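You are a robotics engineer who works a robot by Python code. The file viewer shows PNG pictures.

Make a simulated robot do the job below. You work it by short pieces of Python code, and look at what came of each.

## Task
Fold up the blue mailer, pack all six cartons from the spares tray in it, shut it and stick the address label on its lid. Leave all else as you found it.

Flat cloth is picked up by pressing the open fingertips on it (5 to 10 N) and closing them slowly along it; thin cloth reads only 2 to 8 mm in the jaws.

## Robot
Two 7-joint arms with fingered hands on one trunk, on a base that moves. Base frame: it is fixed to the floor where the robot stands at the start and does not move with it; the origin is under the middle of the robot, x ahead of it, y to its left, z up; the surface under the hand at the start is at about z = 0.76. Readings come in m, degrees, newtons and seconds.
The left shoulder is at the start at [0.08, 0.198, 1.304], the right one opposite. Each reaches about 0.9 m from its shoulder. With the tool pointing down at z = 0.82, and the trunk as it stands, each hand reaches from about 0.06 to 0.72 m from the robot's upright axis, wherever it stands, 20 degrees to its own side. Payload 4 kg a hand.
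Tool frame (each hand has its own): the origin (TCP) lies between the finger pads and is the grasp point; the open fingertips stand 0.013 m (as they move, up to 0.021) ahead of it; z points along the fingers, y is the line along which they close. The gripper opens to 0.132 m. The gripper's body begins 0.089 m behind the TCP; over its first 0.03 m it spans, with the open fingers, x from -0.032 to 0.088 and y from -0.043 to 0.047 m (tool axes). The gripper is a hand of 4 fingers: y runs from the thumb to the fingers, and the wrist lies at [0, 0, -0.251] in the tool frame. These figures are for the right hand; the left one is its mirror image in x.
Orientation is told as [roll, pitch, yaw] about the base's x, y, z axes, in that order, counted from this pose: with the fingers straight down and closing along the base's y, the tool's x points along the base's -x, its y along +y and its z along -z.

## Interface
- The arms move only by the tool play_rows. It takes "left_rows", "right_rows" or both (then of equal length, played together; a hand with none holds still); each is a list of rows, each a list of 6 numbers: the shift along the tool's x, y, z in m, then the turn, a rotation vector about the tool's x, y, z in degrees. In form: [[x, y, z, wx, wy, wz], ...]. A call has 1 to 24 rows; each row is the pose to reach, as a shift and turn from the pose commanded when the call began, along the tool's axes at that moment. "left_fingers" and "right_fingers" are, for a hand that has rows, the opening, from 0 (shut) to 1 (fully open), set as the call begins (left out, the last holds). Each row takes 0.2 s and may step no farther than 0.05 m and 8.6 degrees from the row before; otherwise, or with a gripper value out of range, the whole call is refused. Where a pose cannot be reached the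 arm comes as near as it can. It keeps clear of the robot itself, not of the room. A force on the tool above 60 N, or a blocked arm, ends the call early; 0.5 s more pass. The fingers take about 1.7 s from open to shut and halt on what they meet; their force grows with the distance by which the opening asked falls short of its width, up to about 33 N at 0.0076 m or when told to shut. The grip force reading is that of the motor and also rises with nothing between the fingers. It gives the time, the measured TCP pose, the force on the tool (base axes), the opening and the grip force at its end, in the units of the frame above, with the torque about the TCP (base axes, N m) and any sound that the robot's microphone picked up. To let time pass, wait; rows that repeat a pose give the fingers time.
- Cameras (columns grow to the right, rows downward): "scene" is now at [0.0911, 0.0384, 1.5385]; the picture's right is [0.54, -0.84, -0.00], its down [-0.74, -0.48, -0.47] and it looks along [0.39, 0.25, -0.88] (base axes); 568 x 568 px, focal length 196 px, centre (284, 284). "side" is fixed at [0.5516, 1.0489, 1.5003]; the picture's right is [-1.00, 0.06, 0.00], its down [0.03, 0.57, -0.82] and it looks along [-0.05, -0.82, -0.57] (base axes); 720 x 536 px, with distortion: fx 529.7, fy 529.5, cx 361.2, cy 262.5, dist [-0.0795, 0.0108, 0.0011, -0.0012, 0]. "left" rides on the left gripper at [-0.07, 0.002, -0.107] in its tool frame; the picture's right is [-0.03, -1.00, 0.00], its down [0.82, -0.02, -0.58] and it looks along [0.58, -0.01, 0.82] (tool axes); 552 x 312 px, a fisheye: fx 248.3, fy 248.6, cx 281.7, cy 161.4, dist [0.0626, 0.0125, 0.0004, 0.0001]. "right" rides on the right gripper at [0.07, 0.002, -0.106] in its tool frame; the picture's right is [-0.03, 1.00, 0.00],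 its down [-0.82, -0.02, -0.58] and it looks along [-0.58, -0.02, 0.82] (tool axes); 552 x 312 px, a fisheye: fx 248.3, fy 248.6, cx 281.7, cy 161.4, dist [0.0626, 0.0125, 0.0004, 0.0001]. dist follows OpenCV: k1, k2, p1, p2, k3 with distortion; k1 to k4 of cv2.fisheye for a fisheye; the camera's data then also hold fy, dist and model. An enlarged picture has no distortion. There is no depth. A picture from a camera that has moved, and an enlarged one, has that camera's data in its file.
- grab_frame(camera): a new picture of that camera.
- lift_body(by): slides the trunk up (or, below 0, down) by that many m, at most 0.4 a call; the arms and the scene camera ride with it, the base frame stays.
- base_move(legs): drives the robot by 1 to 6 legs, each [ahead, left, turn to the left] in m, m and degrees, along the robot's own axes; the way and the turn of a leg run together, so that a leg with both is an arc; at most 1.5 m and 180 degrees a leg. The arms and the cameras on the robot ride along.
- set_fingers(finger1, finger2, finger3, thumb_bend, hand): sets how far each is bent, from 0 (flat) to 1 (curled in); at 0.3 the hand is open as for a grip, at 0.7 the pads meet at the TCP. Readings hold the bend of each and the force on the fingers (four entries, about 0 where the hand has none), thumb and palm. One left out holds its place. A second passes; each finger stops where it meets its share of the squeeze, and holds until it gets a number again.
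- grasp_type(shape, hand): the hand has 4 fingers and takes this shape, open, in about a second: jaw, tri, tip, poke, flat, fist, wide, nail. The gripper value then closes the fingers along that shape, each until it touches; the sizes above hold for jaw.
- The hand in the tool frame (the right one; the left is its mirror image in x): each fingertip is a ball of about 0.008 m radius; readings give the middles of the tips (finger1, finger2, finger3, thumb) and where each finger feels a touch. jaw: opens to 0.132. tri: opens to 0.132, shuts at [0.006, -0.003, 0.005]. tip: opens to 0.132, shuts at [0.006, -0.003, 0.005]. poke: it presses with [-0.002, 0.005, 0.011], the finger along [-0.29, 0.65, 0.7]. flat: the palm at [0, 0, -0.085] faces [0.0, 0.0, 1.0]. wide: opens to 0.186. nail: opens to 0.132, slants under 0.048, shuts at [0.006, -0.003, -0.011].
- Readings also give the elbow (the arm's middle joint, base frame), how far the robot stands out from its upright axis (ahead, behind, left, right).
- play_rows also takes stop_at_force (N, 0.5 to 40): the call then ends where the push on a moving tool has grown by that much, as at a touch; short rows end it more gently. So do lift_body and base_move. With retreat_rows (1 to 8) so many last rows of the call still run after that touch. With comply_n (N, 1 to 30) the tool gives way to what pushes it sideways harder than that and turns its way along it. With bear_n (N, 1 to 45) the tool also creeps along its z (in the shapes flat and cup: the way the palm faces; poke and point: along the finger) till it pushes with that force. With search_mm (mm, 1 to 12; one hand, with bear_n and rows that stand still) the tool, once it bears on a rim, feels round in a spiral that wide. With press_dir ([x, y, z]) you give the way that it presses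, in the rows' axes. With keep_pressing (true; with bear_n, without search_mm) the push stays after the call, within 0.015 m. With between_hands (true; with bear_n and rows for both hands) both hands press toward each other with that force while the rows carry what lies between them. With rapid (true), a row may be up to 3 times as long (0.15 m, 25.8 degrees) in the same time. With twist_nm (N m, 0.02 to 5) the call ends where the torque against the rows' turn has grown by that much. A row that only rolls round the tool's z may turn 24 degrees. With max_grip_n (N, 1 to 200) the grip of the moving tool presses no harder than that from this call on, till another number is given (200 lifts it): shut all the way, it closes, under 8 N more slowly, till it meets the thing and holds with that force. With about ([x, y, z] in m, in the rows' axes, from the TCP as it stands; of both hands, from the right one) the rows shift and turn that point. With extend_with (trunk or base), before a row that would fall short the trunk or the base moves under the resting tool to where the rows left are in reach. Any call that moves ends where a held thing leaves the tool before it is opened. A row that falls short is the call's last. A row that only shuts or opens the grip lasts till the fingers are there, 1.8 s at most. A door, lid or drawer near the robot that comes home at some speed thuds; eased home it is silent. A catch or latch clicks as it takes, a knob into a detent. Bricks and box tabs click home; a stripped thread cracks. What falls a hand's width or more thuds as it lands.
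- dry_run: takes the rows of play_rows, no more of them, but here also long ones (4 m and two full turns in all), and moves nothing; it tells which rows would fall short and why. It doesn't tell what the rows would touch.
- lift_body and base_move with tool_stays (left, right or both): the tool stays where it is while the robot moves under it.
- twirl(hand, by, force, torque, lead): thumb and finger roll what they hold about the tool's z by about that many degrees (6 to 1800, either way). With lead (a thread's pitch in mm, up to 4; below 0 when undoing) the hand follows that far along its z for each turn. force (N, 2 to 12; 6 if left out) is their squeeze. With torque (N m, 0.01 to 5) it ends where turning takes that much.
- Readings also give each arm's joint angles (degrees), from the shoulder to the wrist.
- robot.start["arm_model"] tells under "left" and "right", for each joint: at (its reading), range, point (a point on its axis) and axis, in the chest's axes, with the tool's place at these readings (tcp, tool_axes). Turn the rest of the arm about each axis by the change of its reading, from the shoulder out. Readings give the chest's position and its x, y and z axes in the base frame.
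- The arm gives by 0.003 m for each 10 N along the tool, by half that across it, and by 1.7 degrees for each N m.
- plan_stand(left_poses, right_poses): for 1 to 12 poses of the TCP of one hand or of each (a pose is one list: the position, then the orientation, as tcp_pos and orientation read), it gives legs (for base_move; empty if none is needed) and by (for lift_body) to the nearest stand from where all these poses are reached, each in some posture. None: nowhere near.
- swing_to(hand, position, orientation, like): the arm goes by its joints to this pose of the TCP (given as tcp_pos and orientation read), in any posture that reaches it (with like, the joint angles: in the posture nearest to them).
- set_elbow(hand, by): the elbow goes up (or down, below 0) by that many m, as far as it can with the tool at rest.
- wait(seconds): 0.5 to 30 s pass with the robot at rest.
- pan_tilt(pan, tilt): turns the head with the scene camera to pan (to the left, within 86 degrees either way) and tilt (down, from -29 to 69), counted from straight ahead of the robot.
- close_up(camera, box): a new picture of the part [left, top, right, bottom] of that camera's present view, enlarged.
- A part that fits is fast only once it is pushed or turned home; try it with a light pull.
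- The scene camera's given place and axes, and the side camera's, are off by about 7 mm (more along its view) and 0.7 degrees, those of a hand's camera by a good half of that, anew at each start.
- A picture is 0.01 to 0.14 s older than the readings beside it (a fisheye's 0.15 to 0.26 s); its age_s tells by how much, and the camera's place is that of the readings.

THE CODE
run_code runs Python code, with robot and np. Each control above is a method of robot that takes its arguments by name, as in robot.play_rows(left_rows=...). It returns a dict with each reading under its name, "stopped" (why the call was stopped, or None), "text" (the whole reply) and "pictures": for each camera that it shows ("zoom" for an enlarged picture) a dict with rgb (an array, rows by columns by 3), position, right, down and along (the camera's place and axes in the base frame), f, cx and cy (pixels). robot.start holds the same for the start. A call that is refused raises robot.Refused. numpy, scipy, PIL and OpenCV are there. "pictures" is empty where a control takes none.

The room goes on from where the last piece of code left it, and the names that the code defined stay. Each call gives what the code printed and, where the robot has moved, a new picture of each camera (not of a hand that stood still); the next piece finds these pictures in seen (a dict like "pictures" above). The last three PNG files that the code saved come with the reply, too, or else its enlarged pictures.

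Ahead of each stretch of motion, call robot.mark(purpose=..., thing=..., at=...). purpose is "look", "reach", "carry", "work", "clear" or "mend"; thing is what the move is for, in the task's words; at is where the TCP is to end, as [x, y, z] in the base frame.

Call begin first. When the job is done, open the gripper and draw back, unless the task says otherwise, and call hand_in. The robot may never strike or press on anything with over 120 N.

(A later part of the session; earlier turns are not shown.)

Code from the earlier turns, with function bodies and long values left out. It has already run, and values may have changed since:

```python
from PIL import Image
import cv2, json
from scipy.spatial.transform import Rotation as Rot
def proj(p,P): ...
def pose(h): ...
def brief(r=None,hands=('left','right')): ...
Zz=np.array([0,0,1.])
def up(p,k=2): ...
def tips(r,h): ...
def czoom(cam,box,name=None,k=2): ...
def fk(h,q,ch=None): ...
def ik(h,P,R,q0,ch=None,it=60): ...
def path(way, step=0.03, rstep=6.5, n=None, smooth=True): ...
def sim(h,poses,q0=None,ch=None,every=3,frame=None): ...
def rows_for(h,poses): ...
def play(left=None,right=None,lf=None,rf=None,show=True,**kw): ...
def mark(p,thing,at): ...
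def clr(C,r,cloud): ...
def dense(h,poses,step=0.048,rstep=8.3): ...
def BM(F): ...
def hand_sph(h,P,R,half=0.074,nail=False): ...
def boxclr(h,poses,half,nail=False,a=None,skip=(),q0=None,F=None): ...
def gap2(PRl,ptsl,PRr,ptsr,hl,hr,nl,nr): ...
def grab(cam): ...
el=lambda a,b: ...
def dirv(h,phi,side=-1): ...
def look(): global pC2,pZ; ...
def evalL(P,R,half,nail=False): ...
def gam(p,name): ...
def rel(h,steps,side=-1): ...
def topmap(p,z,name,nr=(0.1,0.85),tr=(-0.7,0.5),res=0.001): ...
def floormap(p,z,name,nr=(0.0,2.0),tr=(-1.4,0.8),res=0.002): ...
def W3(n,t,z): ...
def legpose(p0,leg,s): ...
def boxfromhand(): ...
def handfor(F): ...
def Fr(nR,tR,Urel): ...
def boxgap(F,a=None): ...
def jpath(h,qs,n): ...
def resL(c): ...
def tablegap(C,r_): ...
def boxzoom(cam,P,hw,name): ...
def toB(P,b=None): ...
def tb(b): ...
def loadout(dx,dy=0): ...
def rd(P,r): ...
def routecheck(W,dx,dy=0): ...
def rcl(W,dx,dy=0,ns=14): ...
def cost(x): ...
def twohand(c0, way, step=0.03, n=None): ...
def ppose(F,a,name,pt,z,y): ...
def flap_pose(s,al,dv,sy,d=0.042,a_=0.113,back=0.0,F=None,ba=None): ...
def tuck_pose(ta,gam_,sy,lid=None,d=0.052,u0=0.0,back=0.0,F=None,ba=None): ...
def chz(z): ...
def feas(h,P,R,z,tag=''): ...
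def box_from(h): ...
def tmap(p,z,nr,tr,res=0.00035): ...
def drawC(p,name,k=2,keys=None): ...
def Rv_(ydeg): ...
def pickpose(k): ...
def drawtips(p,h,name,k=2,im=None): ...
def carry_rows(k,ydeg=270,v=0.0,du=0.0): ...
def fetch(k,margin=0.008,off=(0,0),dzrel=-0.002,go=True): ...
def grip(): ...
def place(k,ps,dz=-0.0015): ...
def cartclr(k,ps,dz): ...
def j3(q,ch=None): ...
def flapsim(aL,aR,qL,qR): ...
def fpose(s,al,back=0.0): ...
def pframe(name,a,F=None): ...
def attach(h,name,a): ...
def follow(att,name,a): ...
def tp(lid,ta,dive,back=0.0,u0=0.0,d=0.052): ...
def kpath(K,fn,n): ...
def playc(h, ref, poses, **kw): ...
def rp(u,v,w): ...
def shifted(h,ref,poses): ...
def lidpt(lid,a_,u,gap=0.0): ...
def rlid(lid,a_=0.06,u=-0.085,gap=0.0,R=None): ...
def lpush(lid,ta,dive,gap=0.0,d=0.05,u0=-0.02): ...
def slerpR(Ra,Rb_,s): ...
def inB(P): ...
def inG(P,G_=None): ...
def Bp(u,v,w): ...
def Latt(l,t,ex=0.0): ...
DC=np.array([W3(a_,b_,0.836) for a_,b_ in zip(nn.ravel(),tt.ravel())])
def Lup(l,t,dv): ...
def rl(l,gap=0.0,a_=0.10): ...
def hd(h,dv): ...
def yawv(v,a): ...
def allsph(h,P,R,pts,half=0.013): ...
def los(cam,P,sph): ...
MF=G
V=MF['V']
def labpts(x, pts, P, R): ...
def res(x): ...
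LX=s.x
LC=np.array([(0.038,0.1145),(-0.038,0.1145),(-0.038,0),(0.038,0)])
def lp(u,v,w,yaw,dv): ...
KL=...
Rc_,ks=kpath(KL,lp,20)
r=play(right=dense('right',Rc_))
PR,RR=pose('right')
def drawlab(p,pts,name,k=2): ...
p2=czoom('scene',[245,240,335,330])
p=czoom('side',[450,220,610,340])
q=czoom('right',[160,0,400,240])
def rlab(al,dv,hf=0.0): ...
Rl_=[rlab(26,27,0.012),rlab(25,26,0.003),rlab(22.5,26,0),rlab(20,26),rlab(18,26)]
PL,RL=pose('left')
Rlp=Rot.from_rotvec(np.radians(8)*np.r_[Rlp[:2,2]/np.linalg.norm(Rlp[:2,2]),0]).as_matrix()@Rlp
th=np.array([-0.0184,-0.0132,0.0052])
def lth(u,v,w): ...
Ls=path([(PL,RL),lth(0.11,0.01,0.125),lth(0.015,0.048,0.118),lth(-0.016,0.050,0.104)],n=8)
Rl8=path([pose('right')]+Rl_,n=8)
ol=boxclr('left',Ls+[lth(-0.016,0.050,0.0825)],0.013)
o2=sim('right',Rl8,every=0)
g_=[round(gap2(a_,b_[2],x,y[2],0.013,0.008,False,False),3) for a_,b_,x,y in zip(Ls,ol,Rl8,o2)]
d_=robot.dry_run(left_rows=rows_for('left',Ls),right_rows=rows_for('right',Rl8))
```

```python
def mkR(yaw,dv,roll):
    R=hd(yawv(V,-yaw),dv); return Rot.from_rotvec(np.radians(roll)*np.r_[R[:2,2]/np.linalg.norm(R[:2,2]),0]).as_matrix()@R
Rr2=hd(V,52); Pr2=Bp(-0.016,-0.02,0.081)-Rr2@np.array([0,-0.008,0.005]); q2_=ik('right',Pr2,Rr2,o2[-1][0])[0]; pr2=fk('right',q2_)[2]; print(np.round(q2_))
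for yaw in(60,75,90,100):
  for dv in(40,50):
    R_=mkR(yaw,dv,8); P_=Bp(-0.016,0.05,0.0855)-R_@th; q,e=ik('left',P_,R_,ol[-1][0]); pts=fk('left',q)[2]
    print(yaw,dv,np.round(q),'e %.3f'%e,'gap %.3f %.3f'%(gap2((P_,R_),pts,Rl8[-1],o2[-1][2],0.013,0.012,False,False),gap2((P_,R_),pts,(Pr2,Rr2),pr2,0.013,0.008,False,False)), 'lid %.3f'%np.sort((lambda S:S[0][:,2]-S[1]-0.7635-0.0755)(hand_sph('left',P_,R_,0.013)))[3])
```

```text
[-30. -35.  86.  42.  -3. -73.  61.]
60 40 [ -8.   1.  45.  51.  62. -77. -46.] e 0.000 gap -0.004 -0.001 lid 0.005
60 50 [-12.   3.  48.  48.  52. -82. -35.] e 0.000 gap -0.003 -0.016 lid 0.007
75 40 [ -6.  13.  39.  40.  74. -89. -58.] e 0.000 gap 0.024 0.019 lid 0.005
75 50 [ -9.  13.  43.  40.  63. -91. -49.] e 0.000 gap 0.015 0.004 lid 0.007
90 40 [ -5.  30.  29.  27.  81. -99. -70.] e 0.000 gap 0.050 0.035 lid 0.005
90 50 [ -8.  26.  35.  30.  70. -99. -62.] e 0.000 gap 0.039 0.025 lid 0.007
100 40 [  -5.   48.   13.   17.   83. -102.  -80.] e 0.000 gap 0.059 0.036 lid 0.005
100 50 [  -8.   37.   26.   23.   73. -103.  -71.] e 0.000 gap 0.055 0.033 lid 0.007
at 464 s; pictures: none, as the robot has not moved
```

```python
Rlp=mkR(88,43,8)
Ls=path([(PL,RL),(lth(0.12,0.015,0.118)[0],slerpR(RL,Rlp,0.55)),lth(0.025,0.048,0.114),lth(-0.009,0.050,0.102)],n=8)
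ol=boxclr('left',Ls+[lth(-0.009,0.050,0.0825)],0.013)
g_=[round(gap2(a_,b_[2],x,y[2],0.013,0.008,False,False),3) for a_,b_,x,y in zip(Ls,ol,Rl8,o2)]; print(g_)
d_=robot.dry_run(left_rows=rows_for('left',Ls),right_rows=rows_for('right',Rl8)); print(d_['text'][:100], len(dense('left',Ls)))
assert min(g_)>0.035 and 'every row' in d_['text'] and len(dense('left',Ls))==8
mark('carry','address label',Rl8[-1][0])
r=play(left=Ls,right=Rl8,max_grip_n=4)
PR,RR=pose('right'); print(inG(PR),inG(tips(r,'left')))
def labflat(al,u0=-0.016,vf=0.060,w0=0.0745):
    a=np.radians(al); return np.array([Bp(u0+x,vf-s*np.cos(a),w0+s*np.sin(a)) for x,s in((.038,0),(-.038,0),(-.038,.1145),(.038,.1145))])
p2=czoom('scene',[245,240,335,330]); drawlab(p2,labflat(18),'b.png')
q=czoom('right',[160,0,400,240]); drawlab(q,labflat(18),'c.png')
q=grab('left'); drawlab(q,labflat(18),'a.png')
```

```text
AL51 BL40 AL37 BL39 lid38 lid36 lid33 lid21 lid2 | q [ -5  26  32  30  77 -98 -66] err 0.000
[np.float64(0.107), np.float64(0.101), np.float64(0.097), np.float64(0.082), np.float64(0.069), np.float64(0.063), np.float64(0.064), np.float64(0.055)]
every row is in reach
left fingertips at the last pose, as now bent (base frame): [[0.193, 0.132, 0. 8
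t 466.0 stopped: None | base [-0.096, 0.6703, -57.6] chest z 1.2876
  left [0.2156, 0.1221, 0.8795] [47.1, 7.7, 119.5] F [-0.3, 0.6, 0.4] open 0.0091 grip 0.0 ff [0.0, 0.1, 0.1, 0.0, 0.0, 0.0] elbow [0.2213, 0.508, 1.08] q [-5.0, 23.4, 36.1, 31.9, 78.6, -101.4, -62.0]
  right [0.1622, 0.2146, 0.8712] [63.7, 0.1, -152.3] F [0.0, 0.2, -0.5] open 0.0 grip 4.2 ff [3.4, 3.3, 3.0, 0.1, 3.3, 0.0] elbow [-0.2323, 0.5012, 1.0379] q [-41.0, -46.9, 73.3, 60.3, -42.4, -57.9, 85.8]
  TEXT: left joints allow a turn about the tool's z of: [110.0, -240.0] | right joints allow a turn about the tool's z of: [90.0, -260.0] | stops so far: 6
[[-0.0166 -0.0412  0.1077]] [[-0.0262  0.0471  0.1202]
 [-0.0249  0.0832  0.1238]
 [-0.0052  0.0851  0.1056]
 [-0.0074  0.0487  0.1003]]
at 466 s; pictures: scene, right, left, side, b.png, c.png, a.png
```

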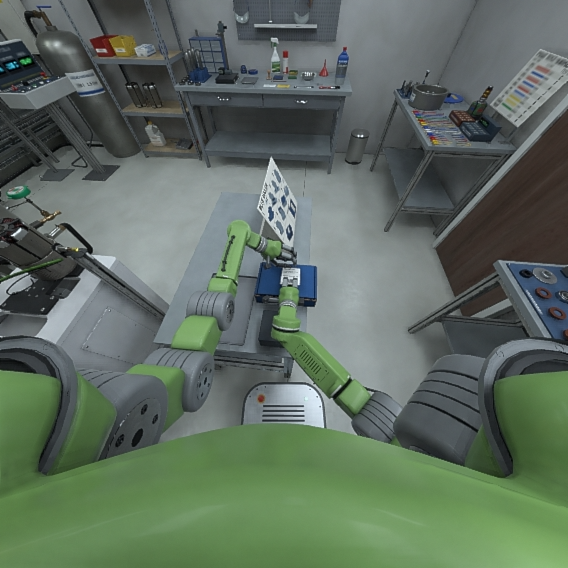

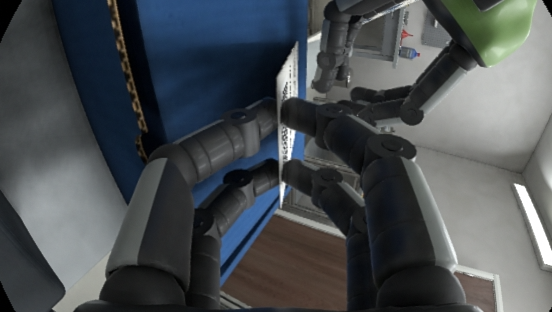

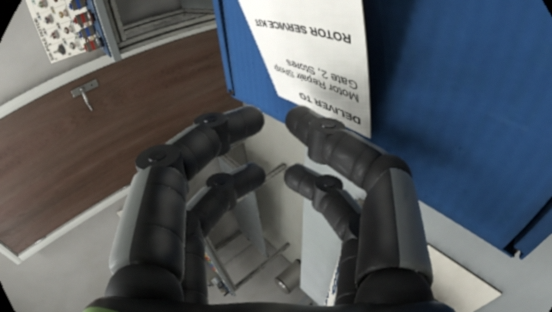

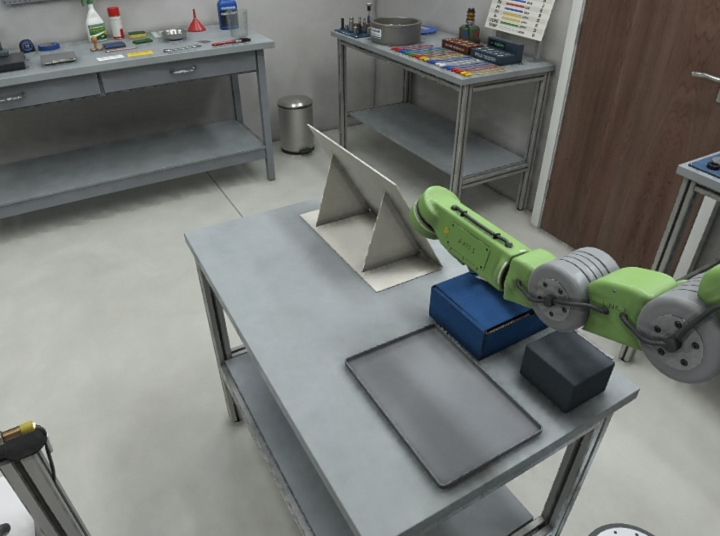

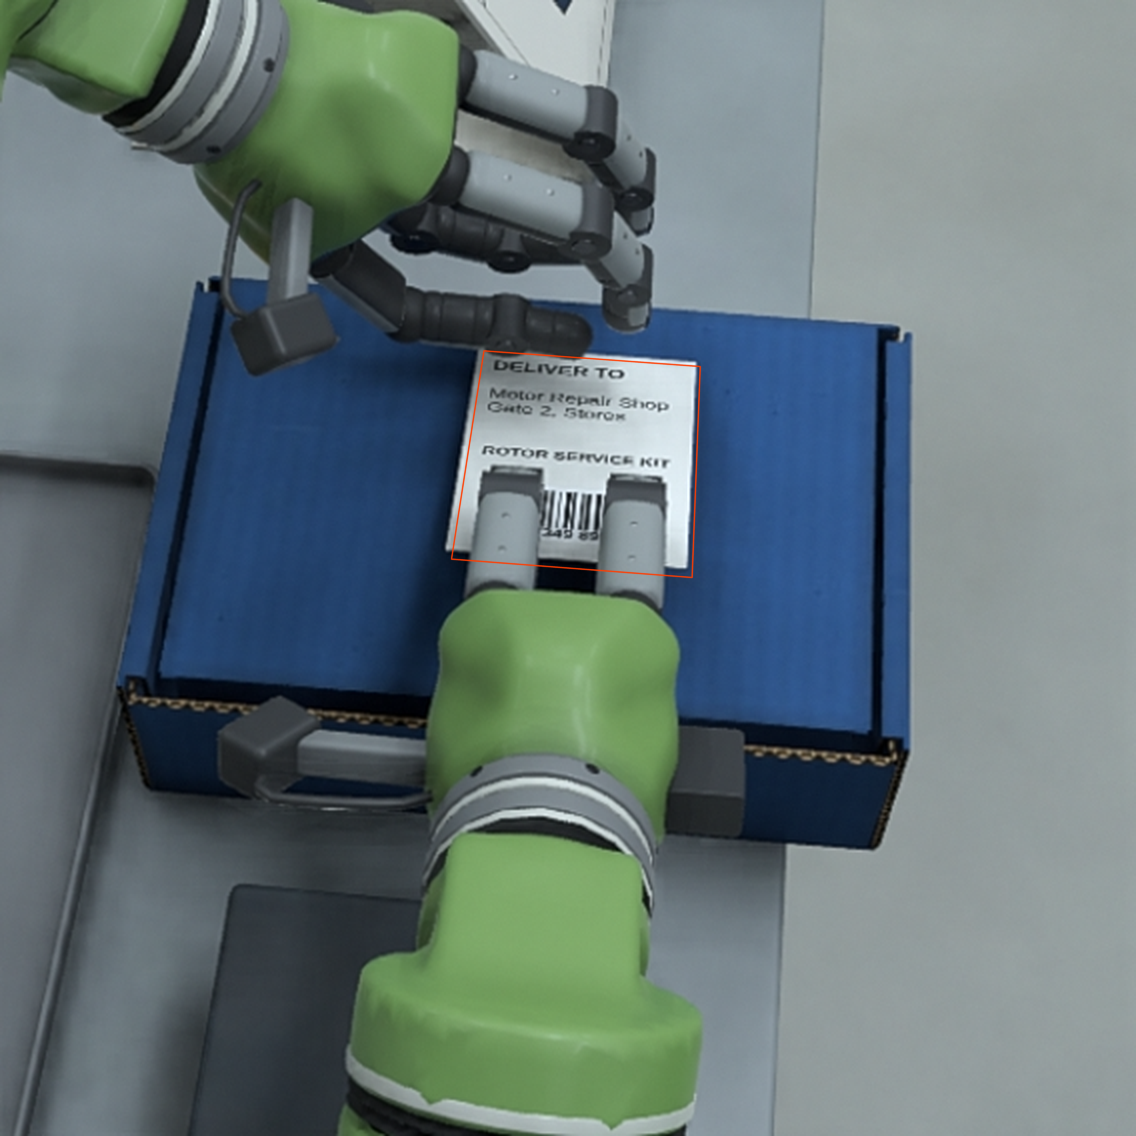

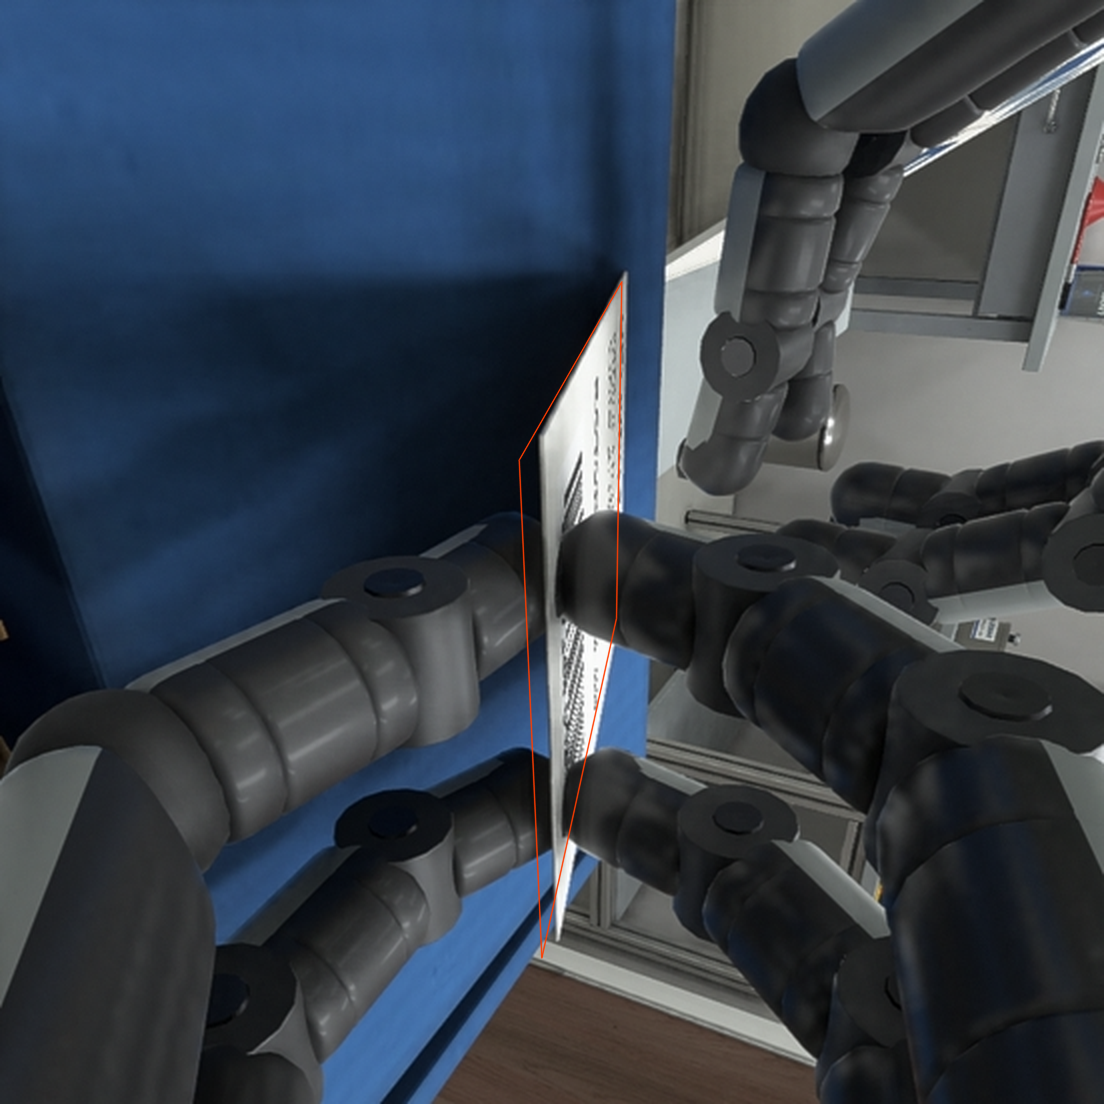

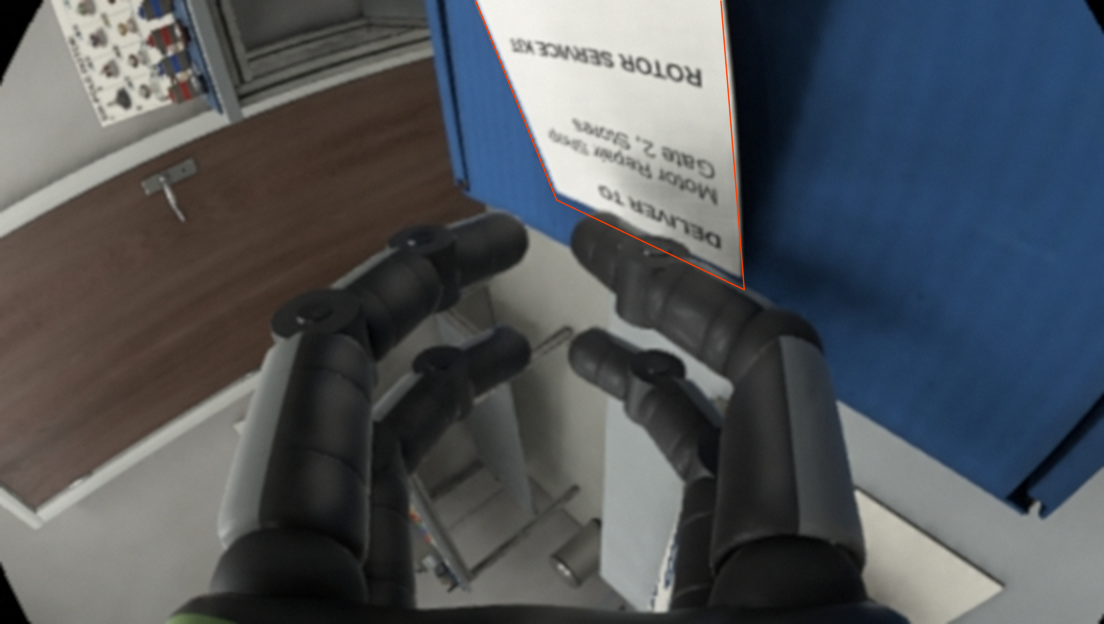

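```python
PL,RL=pose('left')
mark('work','address label',PL-0.013*Zz)
r=play(left=[(PL-0.005*Zz,RL),(PL-0.010*Zz,RL)],max_grip_n=20,show=False)
PL,RL=pose('left')
r=play(left=[(PL,RL)]*5,bear_n=2.5,press_dir=[float(x) for x in RL.T@(-Zz)],keep_pressing=True)
print(inG(tips(r,'left')),inG(pose('right')[0]))
q=czoom('right',[160,0,400,240]); gam(q,'c.png')
```

```text
t 468.1 stopped: None | base [-0.096, 0.6703, -57.6] chest z 1.2876
  left [0.2159, 0.1222, 0.8655] [47.1, 7.7, 119.6] F [-0.7, -0.7, 2.4] open 0.0099 grip 0.1 ff [0.0, 0.0, 0.0, 0.0, 1.8, 0.0] elbow [0.2209, 0.5031, 1.0759] q [-5.0, 24.6, 33.4, 31.1, 77.8, -99.2, -64.5]
  right [0.1624, 0.2148, 0.8712] [63.7, 0.1, -152.3] F [-0.6, 0.1, 0.5] open 0.0 grip 4.1 ff [3.2, 3.1, 3.1, 0.1, 3.6, 0.0] elbow [-0.2323, 0.5012, 1.0379] q [-41.0, -46.8, 73.3, 60.3, -42.4, -57.8, 85.7]
  TEXT: left joints allow a turn about the tool's z of: [110.0, -240.0] | stops so far: 6
[[-0.0259  0.0472  0.1062]
 [-0.0245  0.0833  0.1098]
 [-0.0049  0.0851  0.0916]
 [-0.0074  0.049   0.0891]] [[-0.0164 -0.0413  0.1077]]
at 468 s; pictures: scene, left, side, c.png
```

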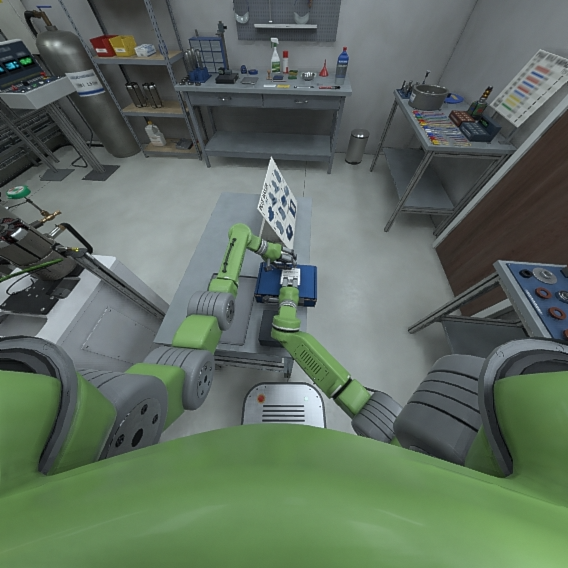

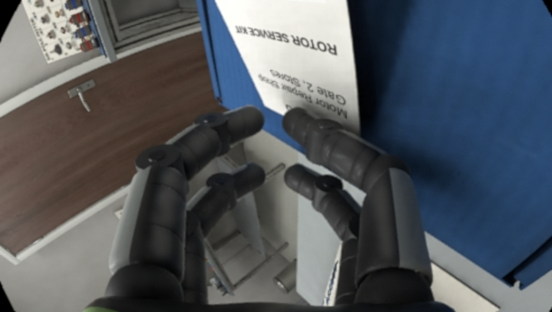

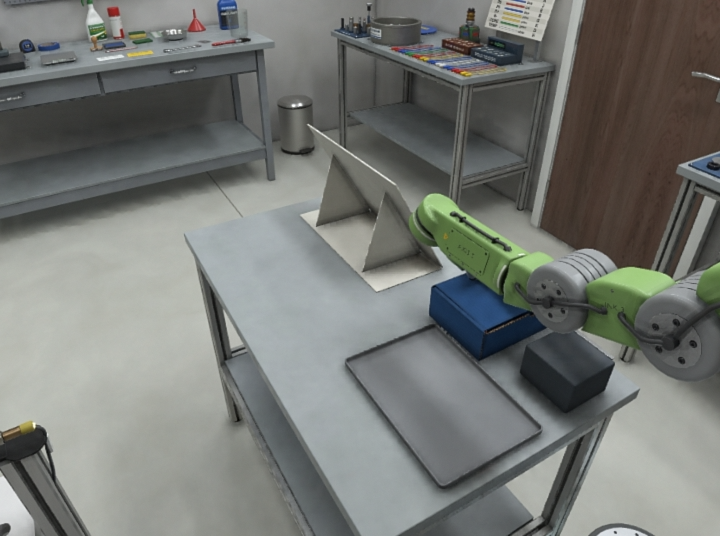

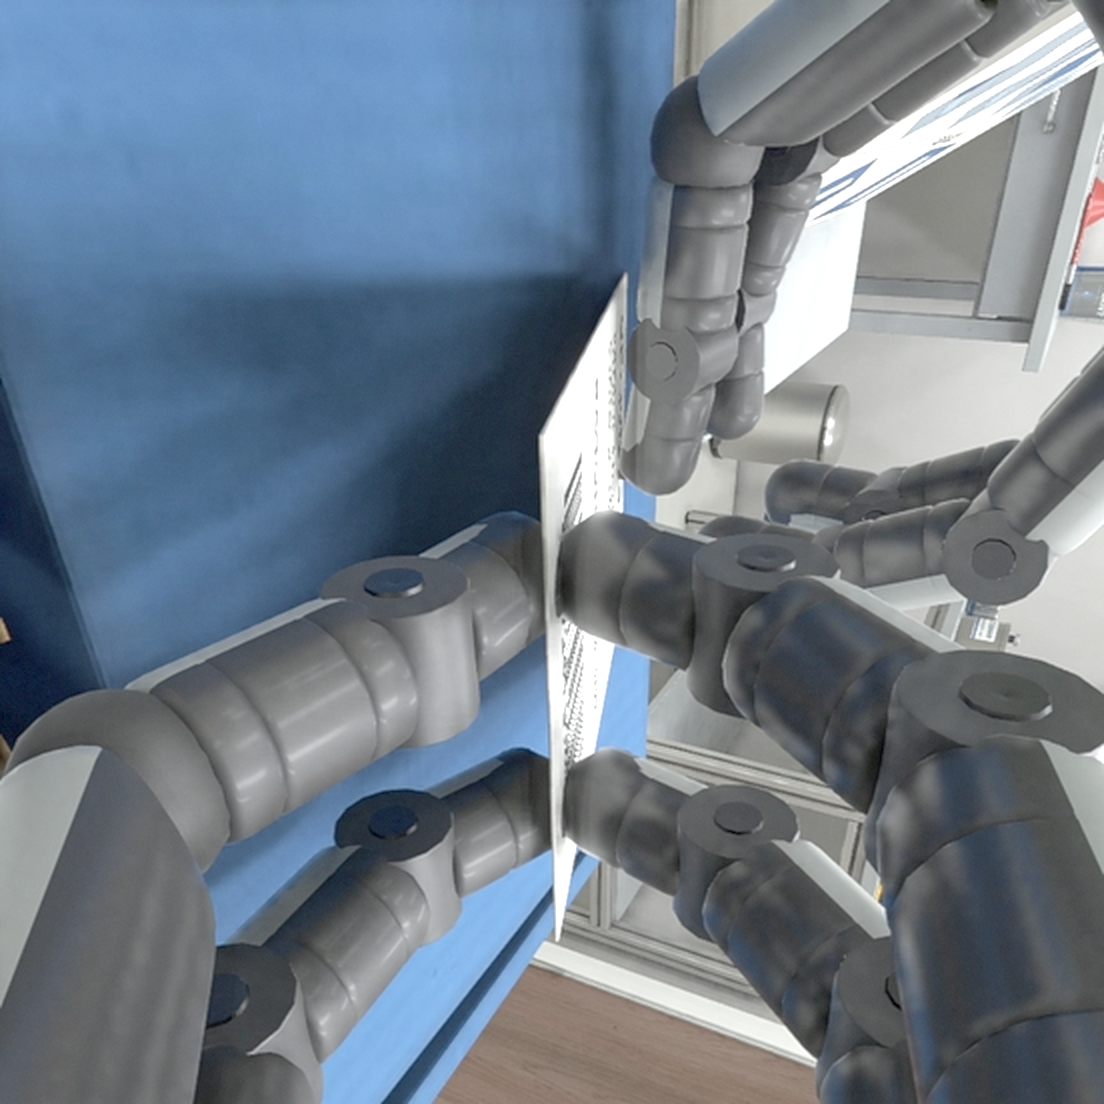

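```python
PR,RR=pose('right')
out=[(PR-0.010*V,RR),(PR-0.020*V+0.001*Zz,RR),(PR-0.031*V+0.002*Zz,RR)]
boxclr('right',out,0.013)
mark('clear','address label',out[-1][0])
r=play(right=[(PR,RR)],rf=0.008/0.186,show=False); brief()
r=play(right=out)
print(inG(tips(r,'left')),inG(tips(r,'right')))
def lab0(u0=-0.0145,vf=0.0615):
    return np.array([Bp(u0+x,vf-s,0.0755-(0.0835-vf+s)*0.04) for x,s in((.038,0),(-.038,0),(-.038,.1145),(.038,.1145))])
p2=czoom('scene',[245,240,335,330]); drawlab(p2,lab0(),'b.png')
q=czoom('right',[100,0,400,240]); gam(q,'c.png')
q=grab('left'); gam(q,'a.png')
```

```text
front8 front10 front12 | q [-45 -52  74  64 -43 -62  90] err 0.000
t 469.5 stopped: None | base [-0.096, 0.6703, -57.6] chest z 1.2876
  left [0.2158, 0.1208, 0.8658] [47.2, 7.7, 119.6] F [-0.1, -1.8, 3.2] open 0.0095 grip 0.0 ff [0.1, 0.1, 0.0, 0.0, 3.3, 0.0] elbow [0.2211, 0.5029, 1.0777] q [-5.0, 24.6, 33.5, 31.1, 77.8, -99.2, -64.5]
  right [0.1623, 0.2148, 0.8712] [63.7, 0.1, -152.3] F [-0.5, 0.7, 0.0] open 0.0058 grip 0.2 ff [0.1, 0.0, 0.1, 0.0, 0.3, 0.1] elbow [-0.2323, 0.5012, 1.0379] q [-41.0, -46.9, 73.3, 60.3, -42.3, -57.8, 85.7]
t 470.6 stopped: None | base [-0.096, 0.6703, -57.6] chest z 1.2876
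  left [0.2156, 0.1221, 0.8648] [47.2, 7.6, 119.6] F [-0.2, 0.0, -1.3] open 0.0102 grip 0.1 ff [0.0, 0.1, 0.0, 0.1, 0.1, 0.0] elbow [0.223, 0.5037, 1.0749] q [-5.0, 24.4, 33.4, 31.2, 77.7, -99.2, -64.6]
  right [0.1487, 0.2438, 0.8741] [63.7, 0.1, -152.3] F [-0.6, 0.3, 0.5] open 0.0062 grip 0.0 ff [0.1, 0.0, 0.0, 0.1, 0.0, 0.0] elbow [-0.2531, 0.5053, 1.0404] q [-46.0, -52.0, 73.5, 64.9, -42.7, -62.7, 90.8]
  TEXT: right joints allow a turn about the tool's z of: [80.0, -270.0] | stops so far: 6
[[-0.0262  0.0471  0.1055]
 [-0.0248  0.0832  0.1091]
 [-0.0052  0.085   0.0909]
 [-0.007   0.0491  0.0842]] [[ 0.0028 -0.0636  0.1192]
 [-0.0331 -0.0634  0.1182]
 [-0.0328 -0.0721  0.0975]
 [ 0.0028 -0.0747  0.0984]]
at 471 s; pictures: scene, right, side, b.png, c.png, a.png
```

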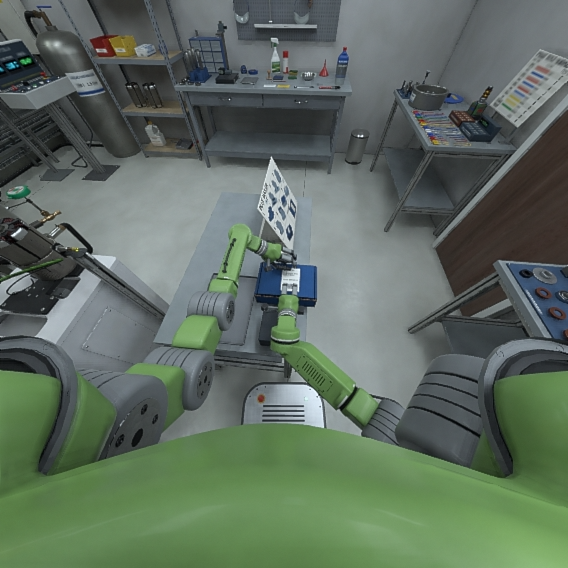

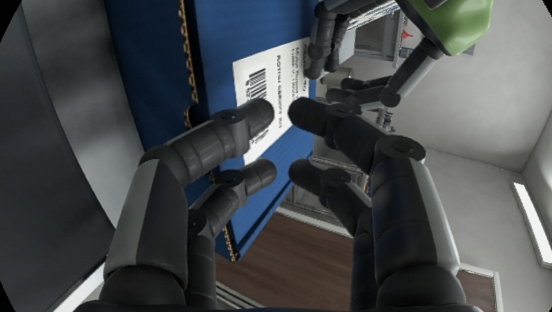

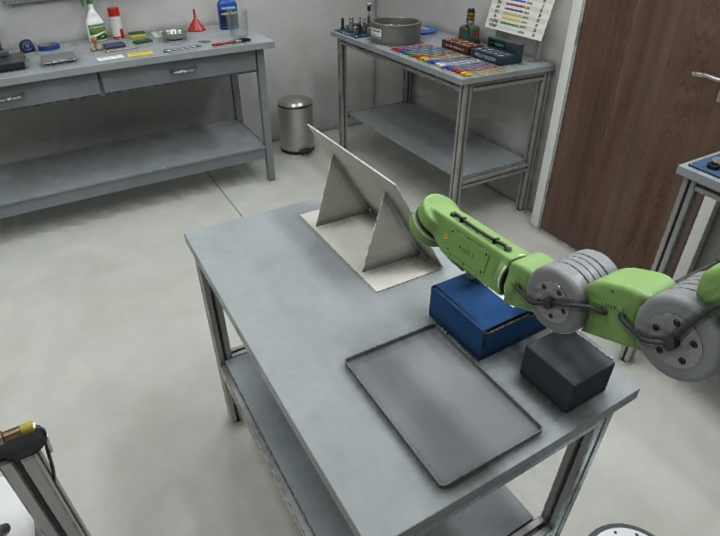

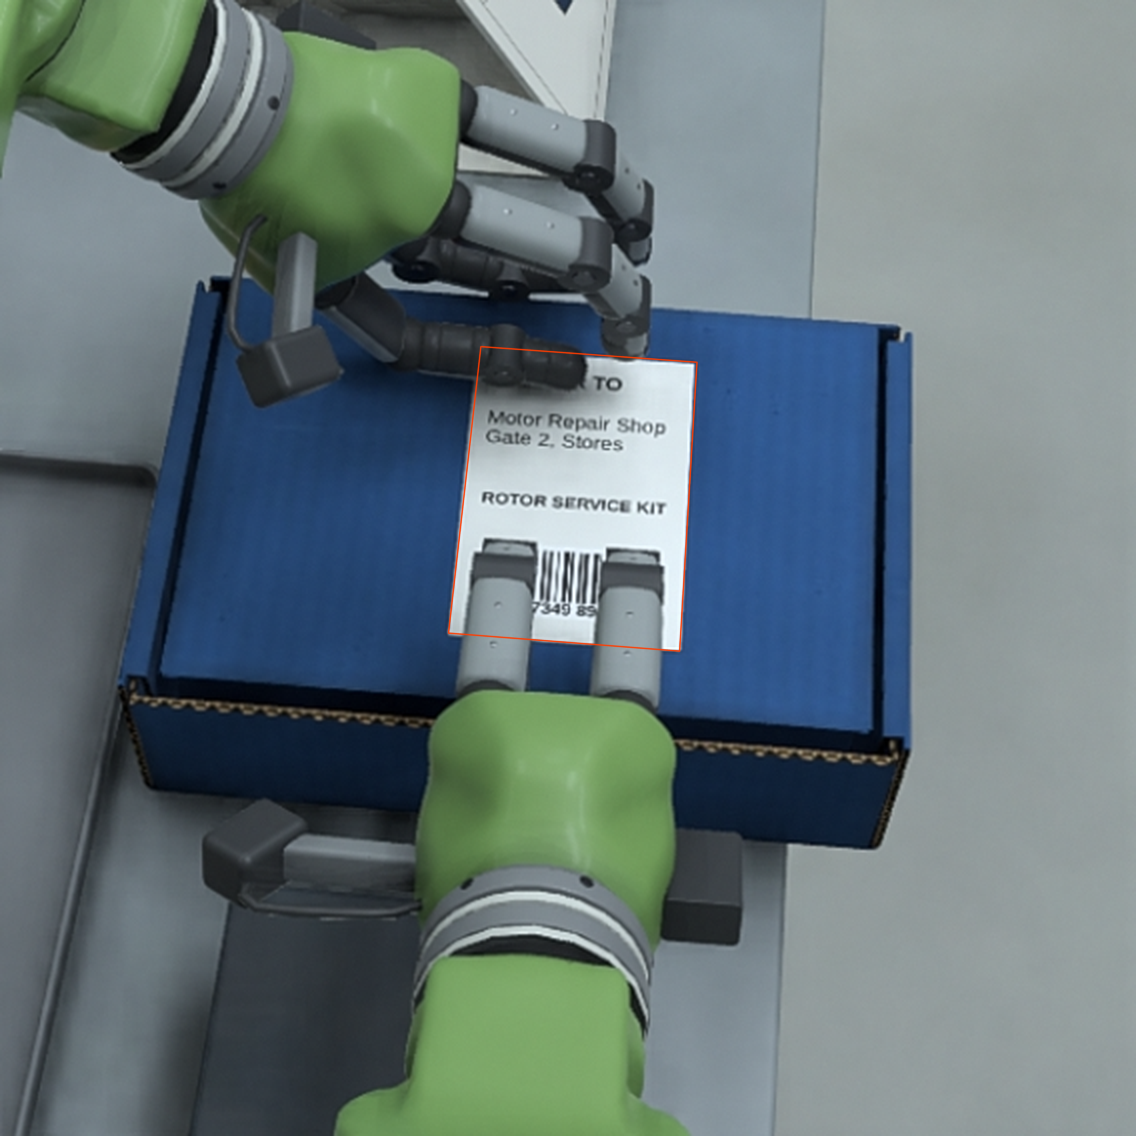

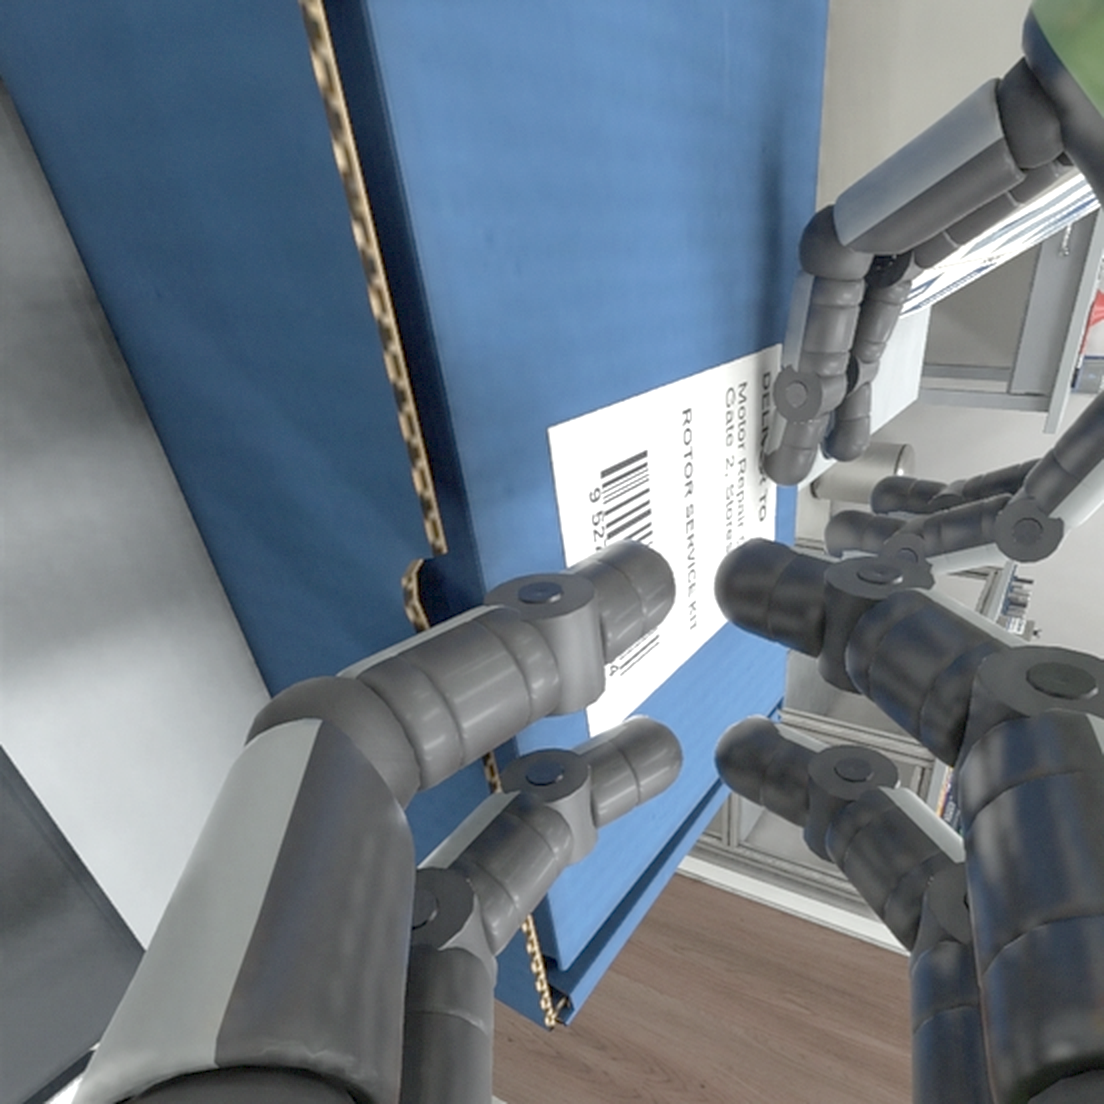

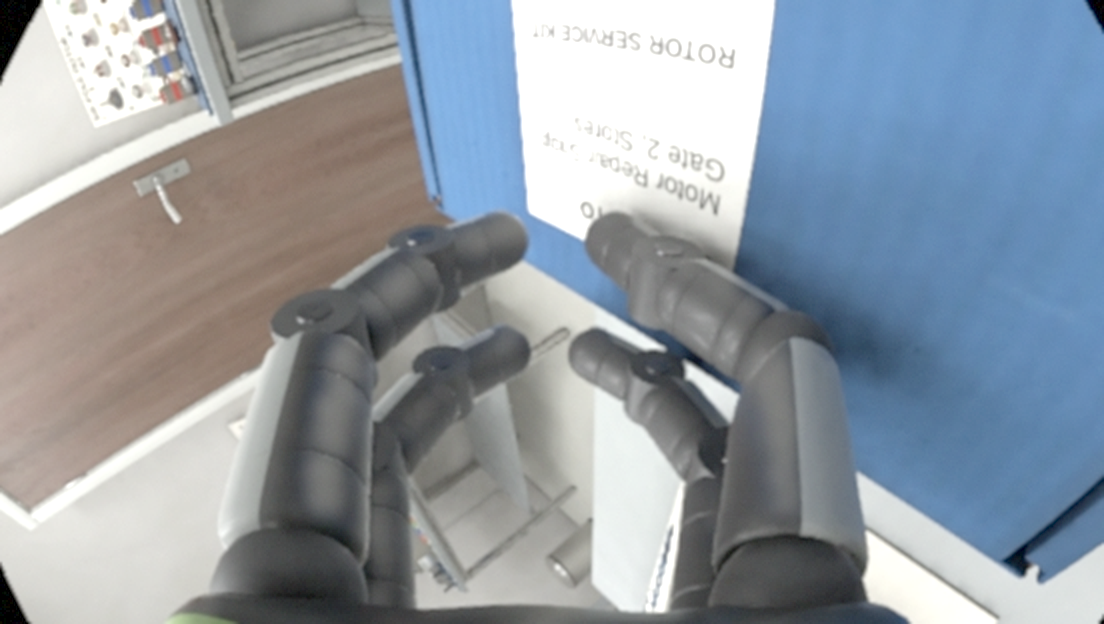

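```python
def lidw(v): return 0.0755-(0.0835-v)*0.04
ths=np.array([-0.018,-0.008,0.005]); Rlp2=mkR(90,45,8)
def lth2(u,v,h): return (Bp(u,v,lidw(v)+0.008+h)-Rlp2@ths,Rlp2)
Rr2=hd(V,50)
def rpr(v,h,R=None):
    R=Rr2 if R is None else R; return (Bp(-0.0145,v,lidw(v)+0.008+h)-R@np.array([0,-0.008,0.005]),R)
PR,RR=pose('right'); PL,RL=pose('left')
Lp_=lth2(-0.010,0.047,0.0); ql=ik('left',*Lp_,r['left_joint angles'])[0]; pl=fk('left',ql)[2]
for v0 in(-0.015,-0.005,0.005):
    Ra=path([(PR,RR),(rpr(v0-0.025,0.02)[0],slerpR(RR,Rr2,0.7)),rpr(v0,0.004)],n=5)
    o2=boxclr('right',Ra+[rpr(v0,0),rpr(-0.043,0)],0.008,skip=('lid',))
    print(v0,[round(gap2(Lp_,pl,x,y[2],0.008,0.008,False,False),3) for x,y in zip(Ra+[rpr(v0,0),rpr(-0.043,0)],o2)])
```

```text
front17 front18 front21 front23 front23 front20 front7 | q [-33 -41  85  48  -6 -73  65] err 0.000
-0.015 [np.float64(0.058), np.float64(0.051), np.float64(0.045), np.float64(0.04), np.float64(0.027), np.float64(0.028), np.float64(0.044)]
front17 front19 front22 front26 tuck29 tuck25 front7 | q [-33 -42  86  48  -7 -73  65] err 0.000
-0.005 [np.float64(0.056), np.float64(0.048), np.float64(0.042), np.float64(0.036), np.float64(0.017), np.float64(0.018), np.float64(0.044)]
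front16 front19 front23 front31 tuck35 tuck32 front7 | q [-33 -42  86  48  -7 -72  65] err 0.000
0.005 [np.float64(0.054), np.float64(0.045), np.float64(0.04), np.float64(0.026), np.float64(0.007), np.float64(0.009), np.float64(0.044)]
at 471 s; pictures: none, as the robot has not moved
```

```python
v0=-0.036
Ra=path([(PR,RR),(rpr(v0-0.018,0.018)[0],slerpR(RR,Rr2,0.7)),rpr(v0,0.003)],n=5)
La=path([(PL,RL),lth2(-0.010,0.047,0.003)],n=5)
o2=boxclr('right',Ra,0.008)
mark('reach','address label',Ra[-1][0])
r=play(left=La,right=dense('right',Ra),lf=0.0,rf=0.0,max_grip_n=20)
print(inG(tips(r,'left')),inG(tips(r,'right')))
mark('work','address label',rpr(v0,0)[0])
r=play(left=[pose('left')]*8,right=[pose('right')]*8,bear_n=8,press_dir=[0,-0.67,0.74])
print(inG(tips(r,'left')),inG(tips(r,'right')))
p2=czoom('scene',[245,240,335,330]); drawlab(p2,lab0(),'b.png')
q=czoom('right',[100,0,400,240]); gam(q,'c.png')
```

```text
front16 front17 front17 lid17 lid5 | q [-32 -40  85  48  -6 -73  64] err 0.000
t 472.2 stopped: None | base [-0.096, 0.6703, -57.6] chest z 1.2876
  left [0.2141, 0.1232, 0.8588] [44.8, 8.4, 117.2] F [0.7, -0.4, 0.5] open 0.0 grip 20.1 ff [0.0, 0.0, 0.1, 0.1, 0.1, 0.0] elbow [0.2206, 0.5016, 1.079] q [-5.6, 25.2, 32.9, 31.0, 75.9, -99.8, -65.7]
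  right [0.168, 0.2063, 0.8543] [40.3, 0.1, -152.9] F [-0.5, 0.2, -0.1] open 0.0 grip 19.5 ff [0.0, 0.0, 0.1, 0.0, 0.0, 0.0] elbow [-0.1836, 0.4839, 1.0638] q [-32.4, -40.0, 84.2, 49.4, -6.1, -73.4, 64.1]
  TEXT: left joints allow a turn about the tool's z of: [110.0, -250.0] | right joints allow a turn about the tool's z of: [110.0, -230.0] | stops so far: 6
[[-0.0197  0.0459  0.0928]
 [-0.0204  0.0817  0.0984]
 [-0.0126  0.0832  0.0914]
 [-0.012   0.046   0.0865]] [[ 0.0025 -0.0228  0.0913]
 [-0.0336 -0.024   0.0907]
 [-0.0335 -0.0315  0.0848]
 [ 0.004  -0.0302  0.0845]]
t 474.3 stopped: None | base [-0.096, 0.6703, -57.6] chest z 1.2875
  left [0.2155, 0.1212, 0.8515] [45.0, 8.4, 117.3] F [-1.5, 1.4, 8.0] open 0.0 grip 20.0 ff [0.1, 0.0, 1.1, 0.0, 0.1, 0.1] elbow [0.2251, 0.4956, 1.0801] q [-5.6, 27.3, 30.3, 29.6, 75.5, -98.3, -67.6]
  right [0.1681, 0.2064, 0.8488] [40.1, -0.2, -152.9] F [-1.0, -1.4, 8.2] open 0.0 grip 19.8 ff [0.0, 0.0, 5.4, 0.0, 0.0, 0.0] elbow [-0.184, 0.4804, 1.063] q [-32.3, -38.9, 83.2, 48.5, -6.4, -72.8, 64.0]
  TEXT: left joints allow a turn about the tool's z of: [110.0, -250.0] | right joints allow a turn about the tool's z of: [100.0, -230.0] | stops so far: 6
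[[-0.0214  0.0482  0.0856]
 [-0.0201  0.0841  0.0911]
 [-0.0123  0.0856  0.0841]
 [-0.0135  0.0482  0.0811]] [[ 0.0026 -0.0228  0.0857]
 [-0.0325 -0.0227  0.086 ]
 [-0.0322 -0.0305  0.0787]
 [ 0.0025 -0.0304  0.0794]]
at 474 s; pictures: scene, right, left, side, b.png, c.png
```

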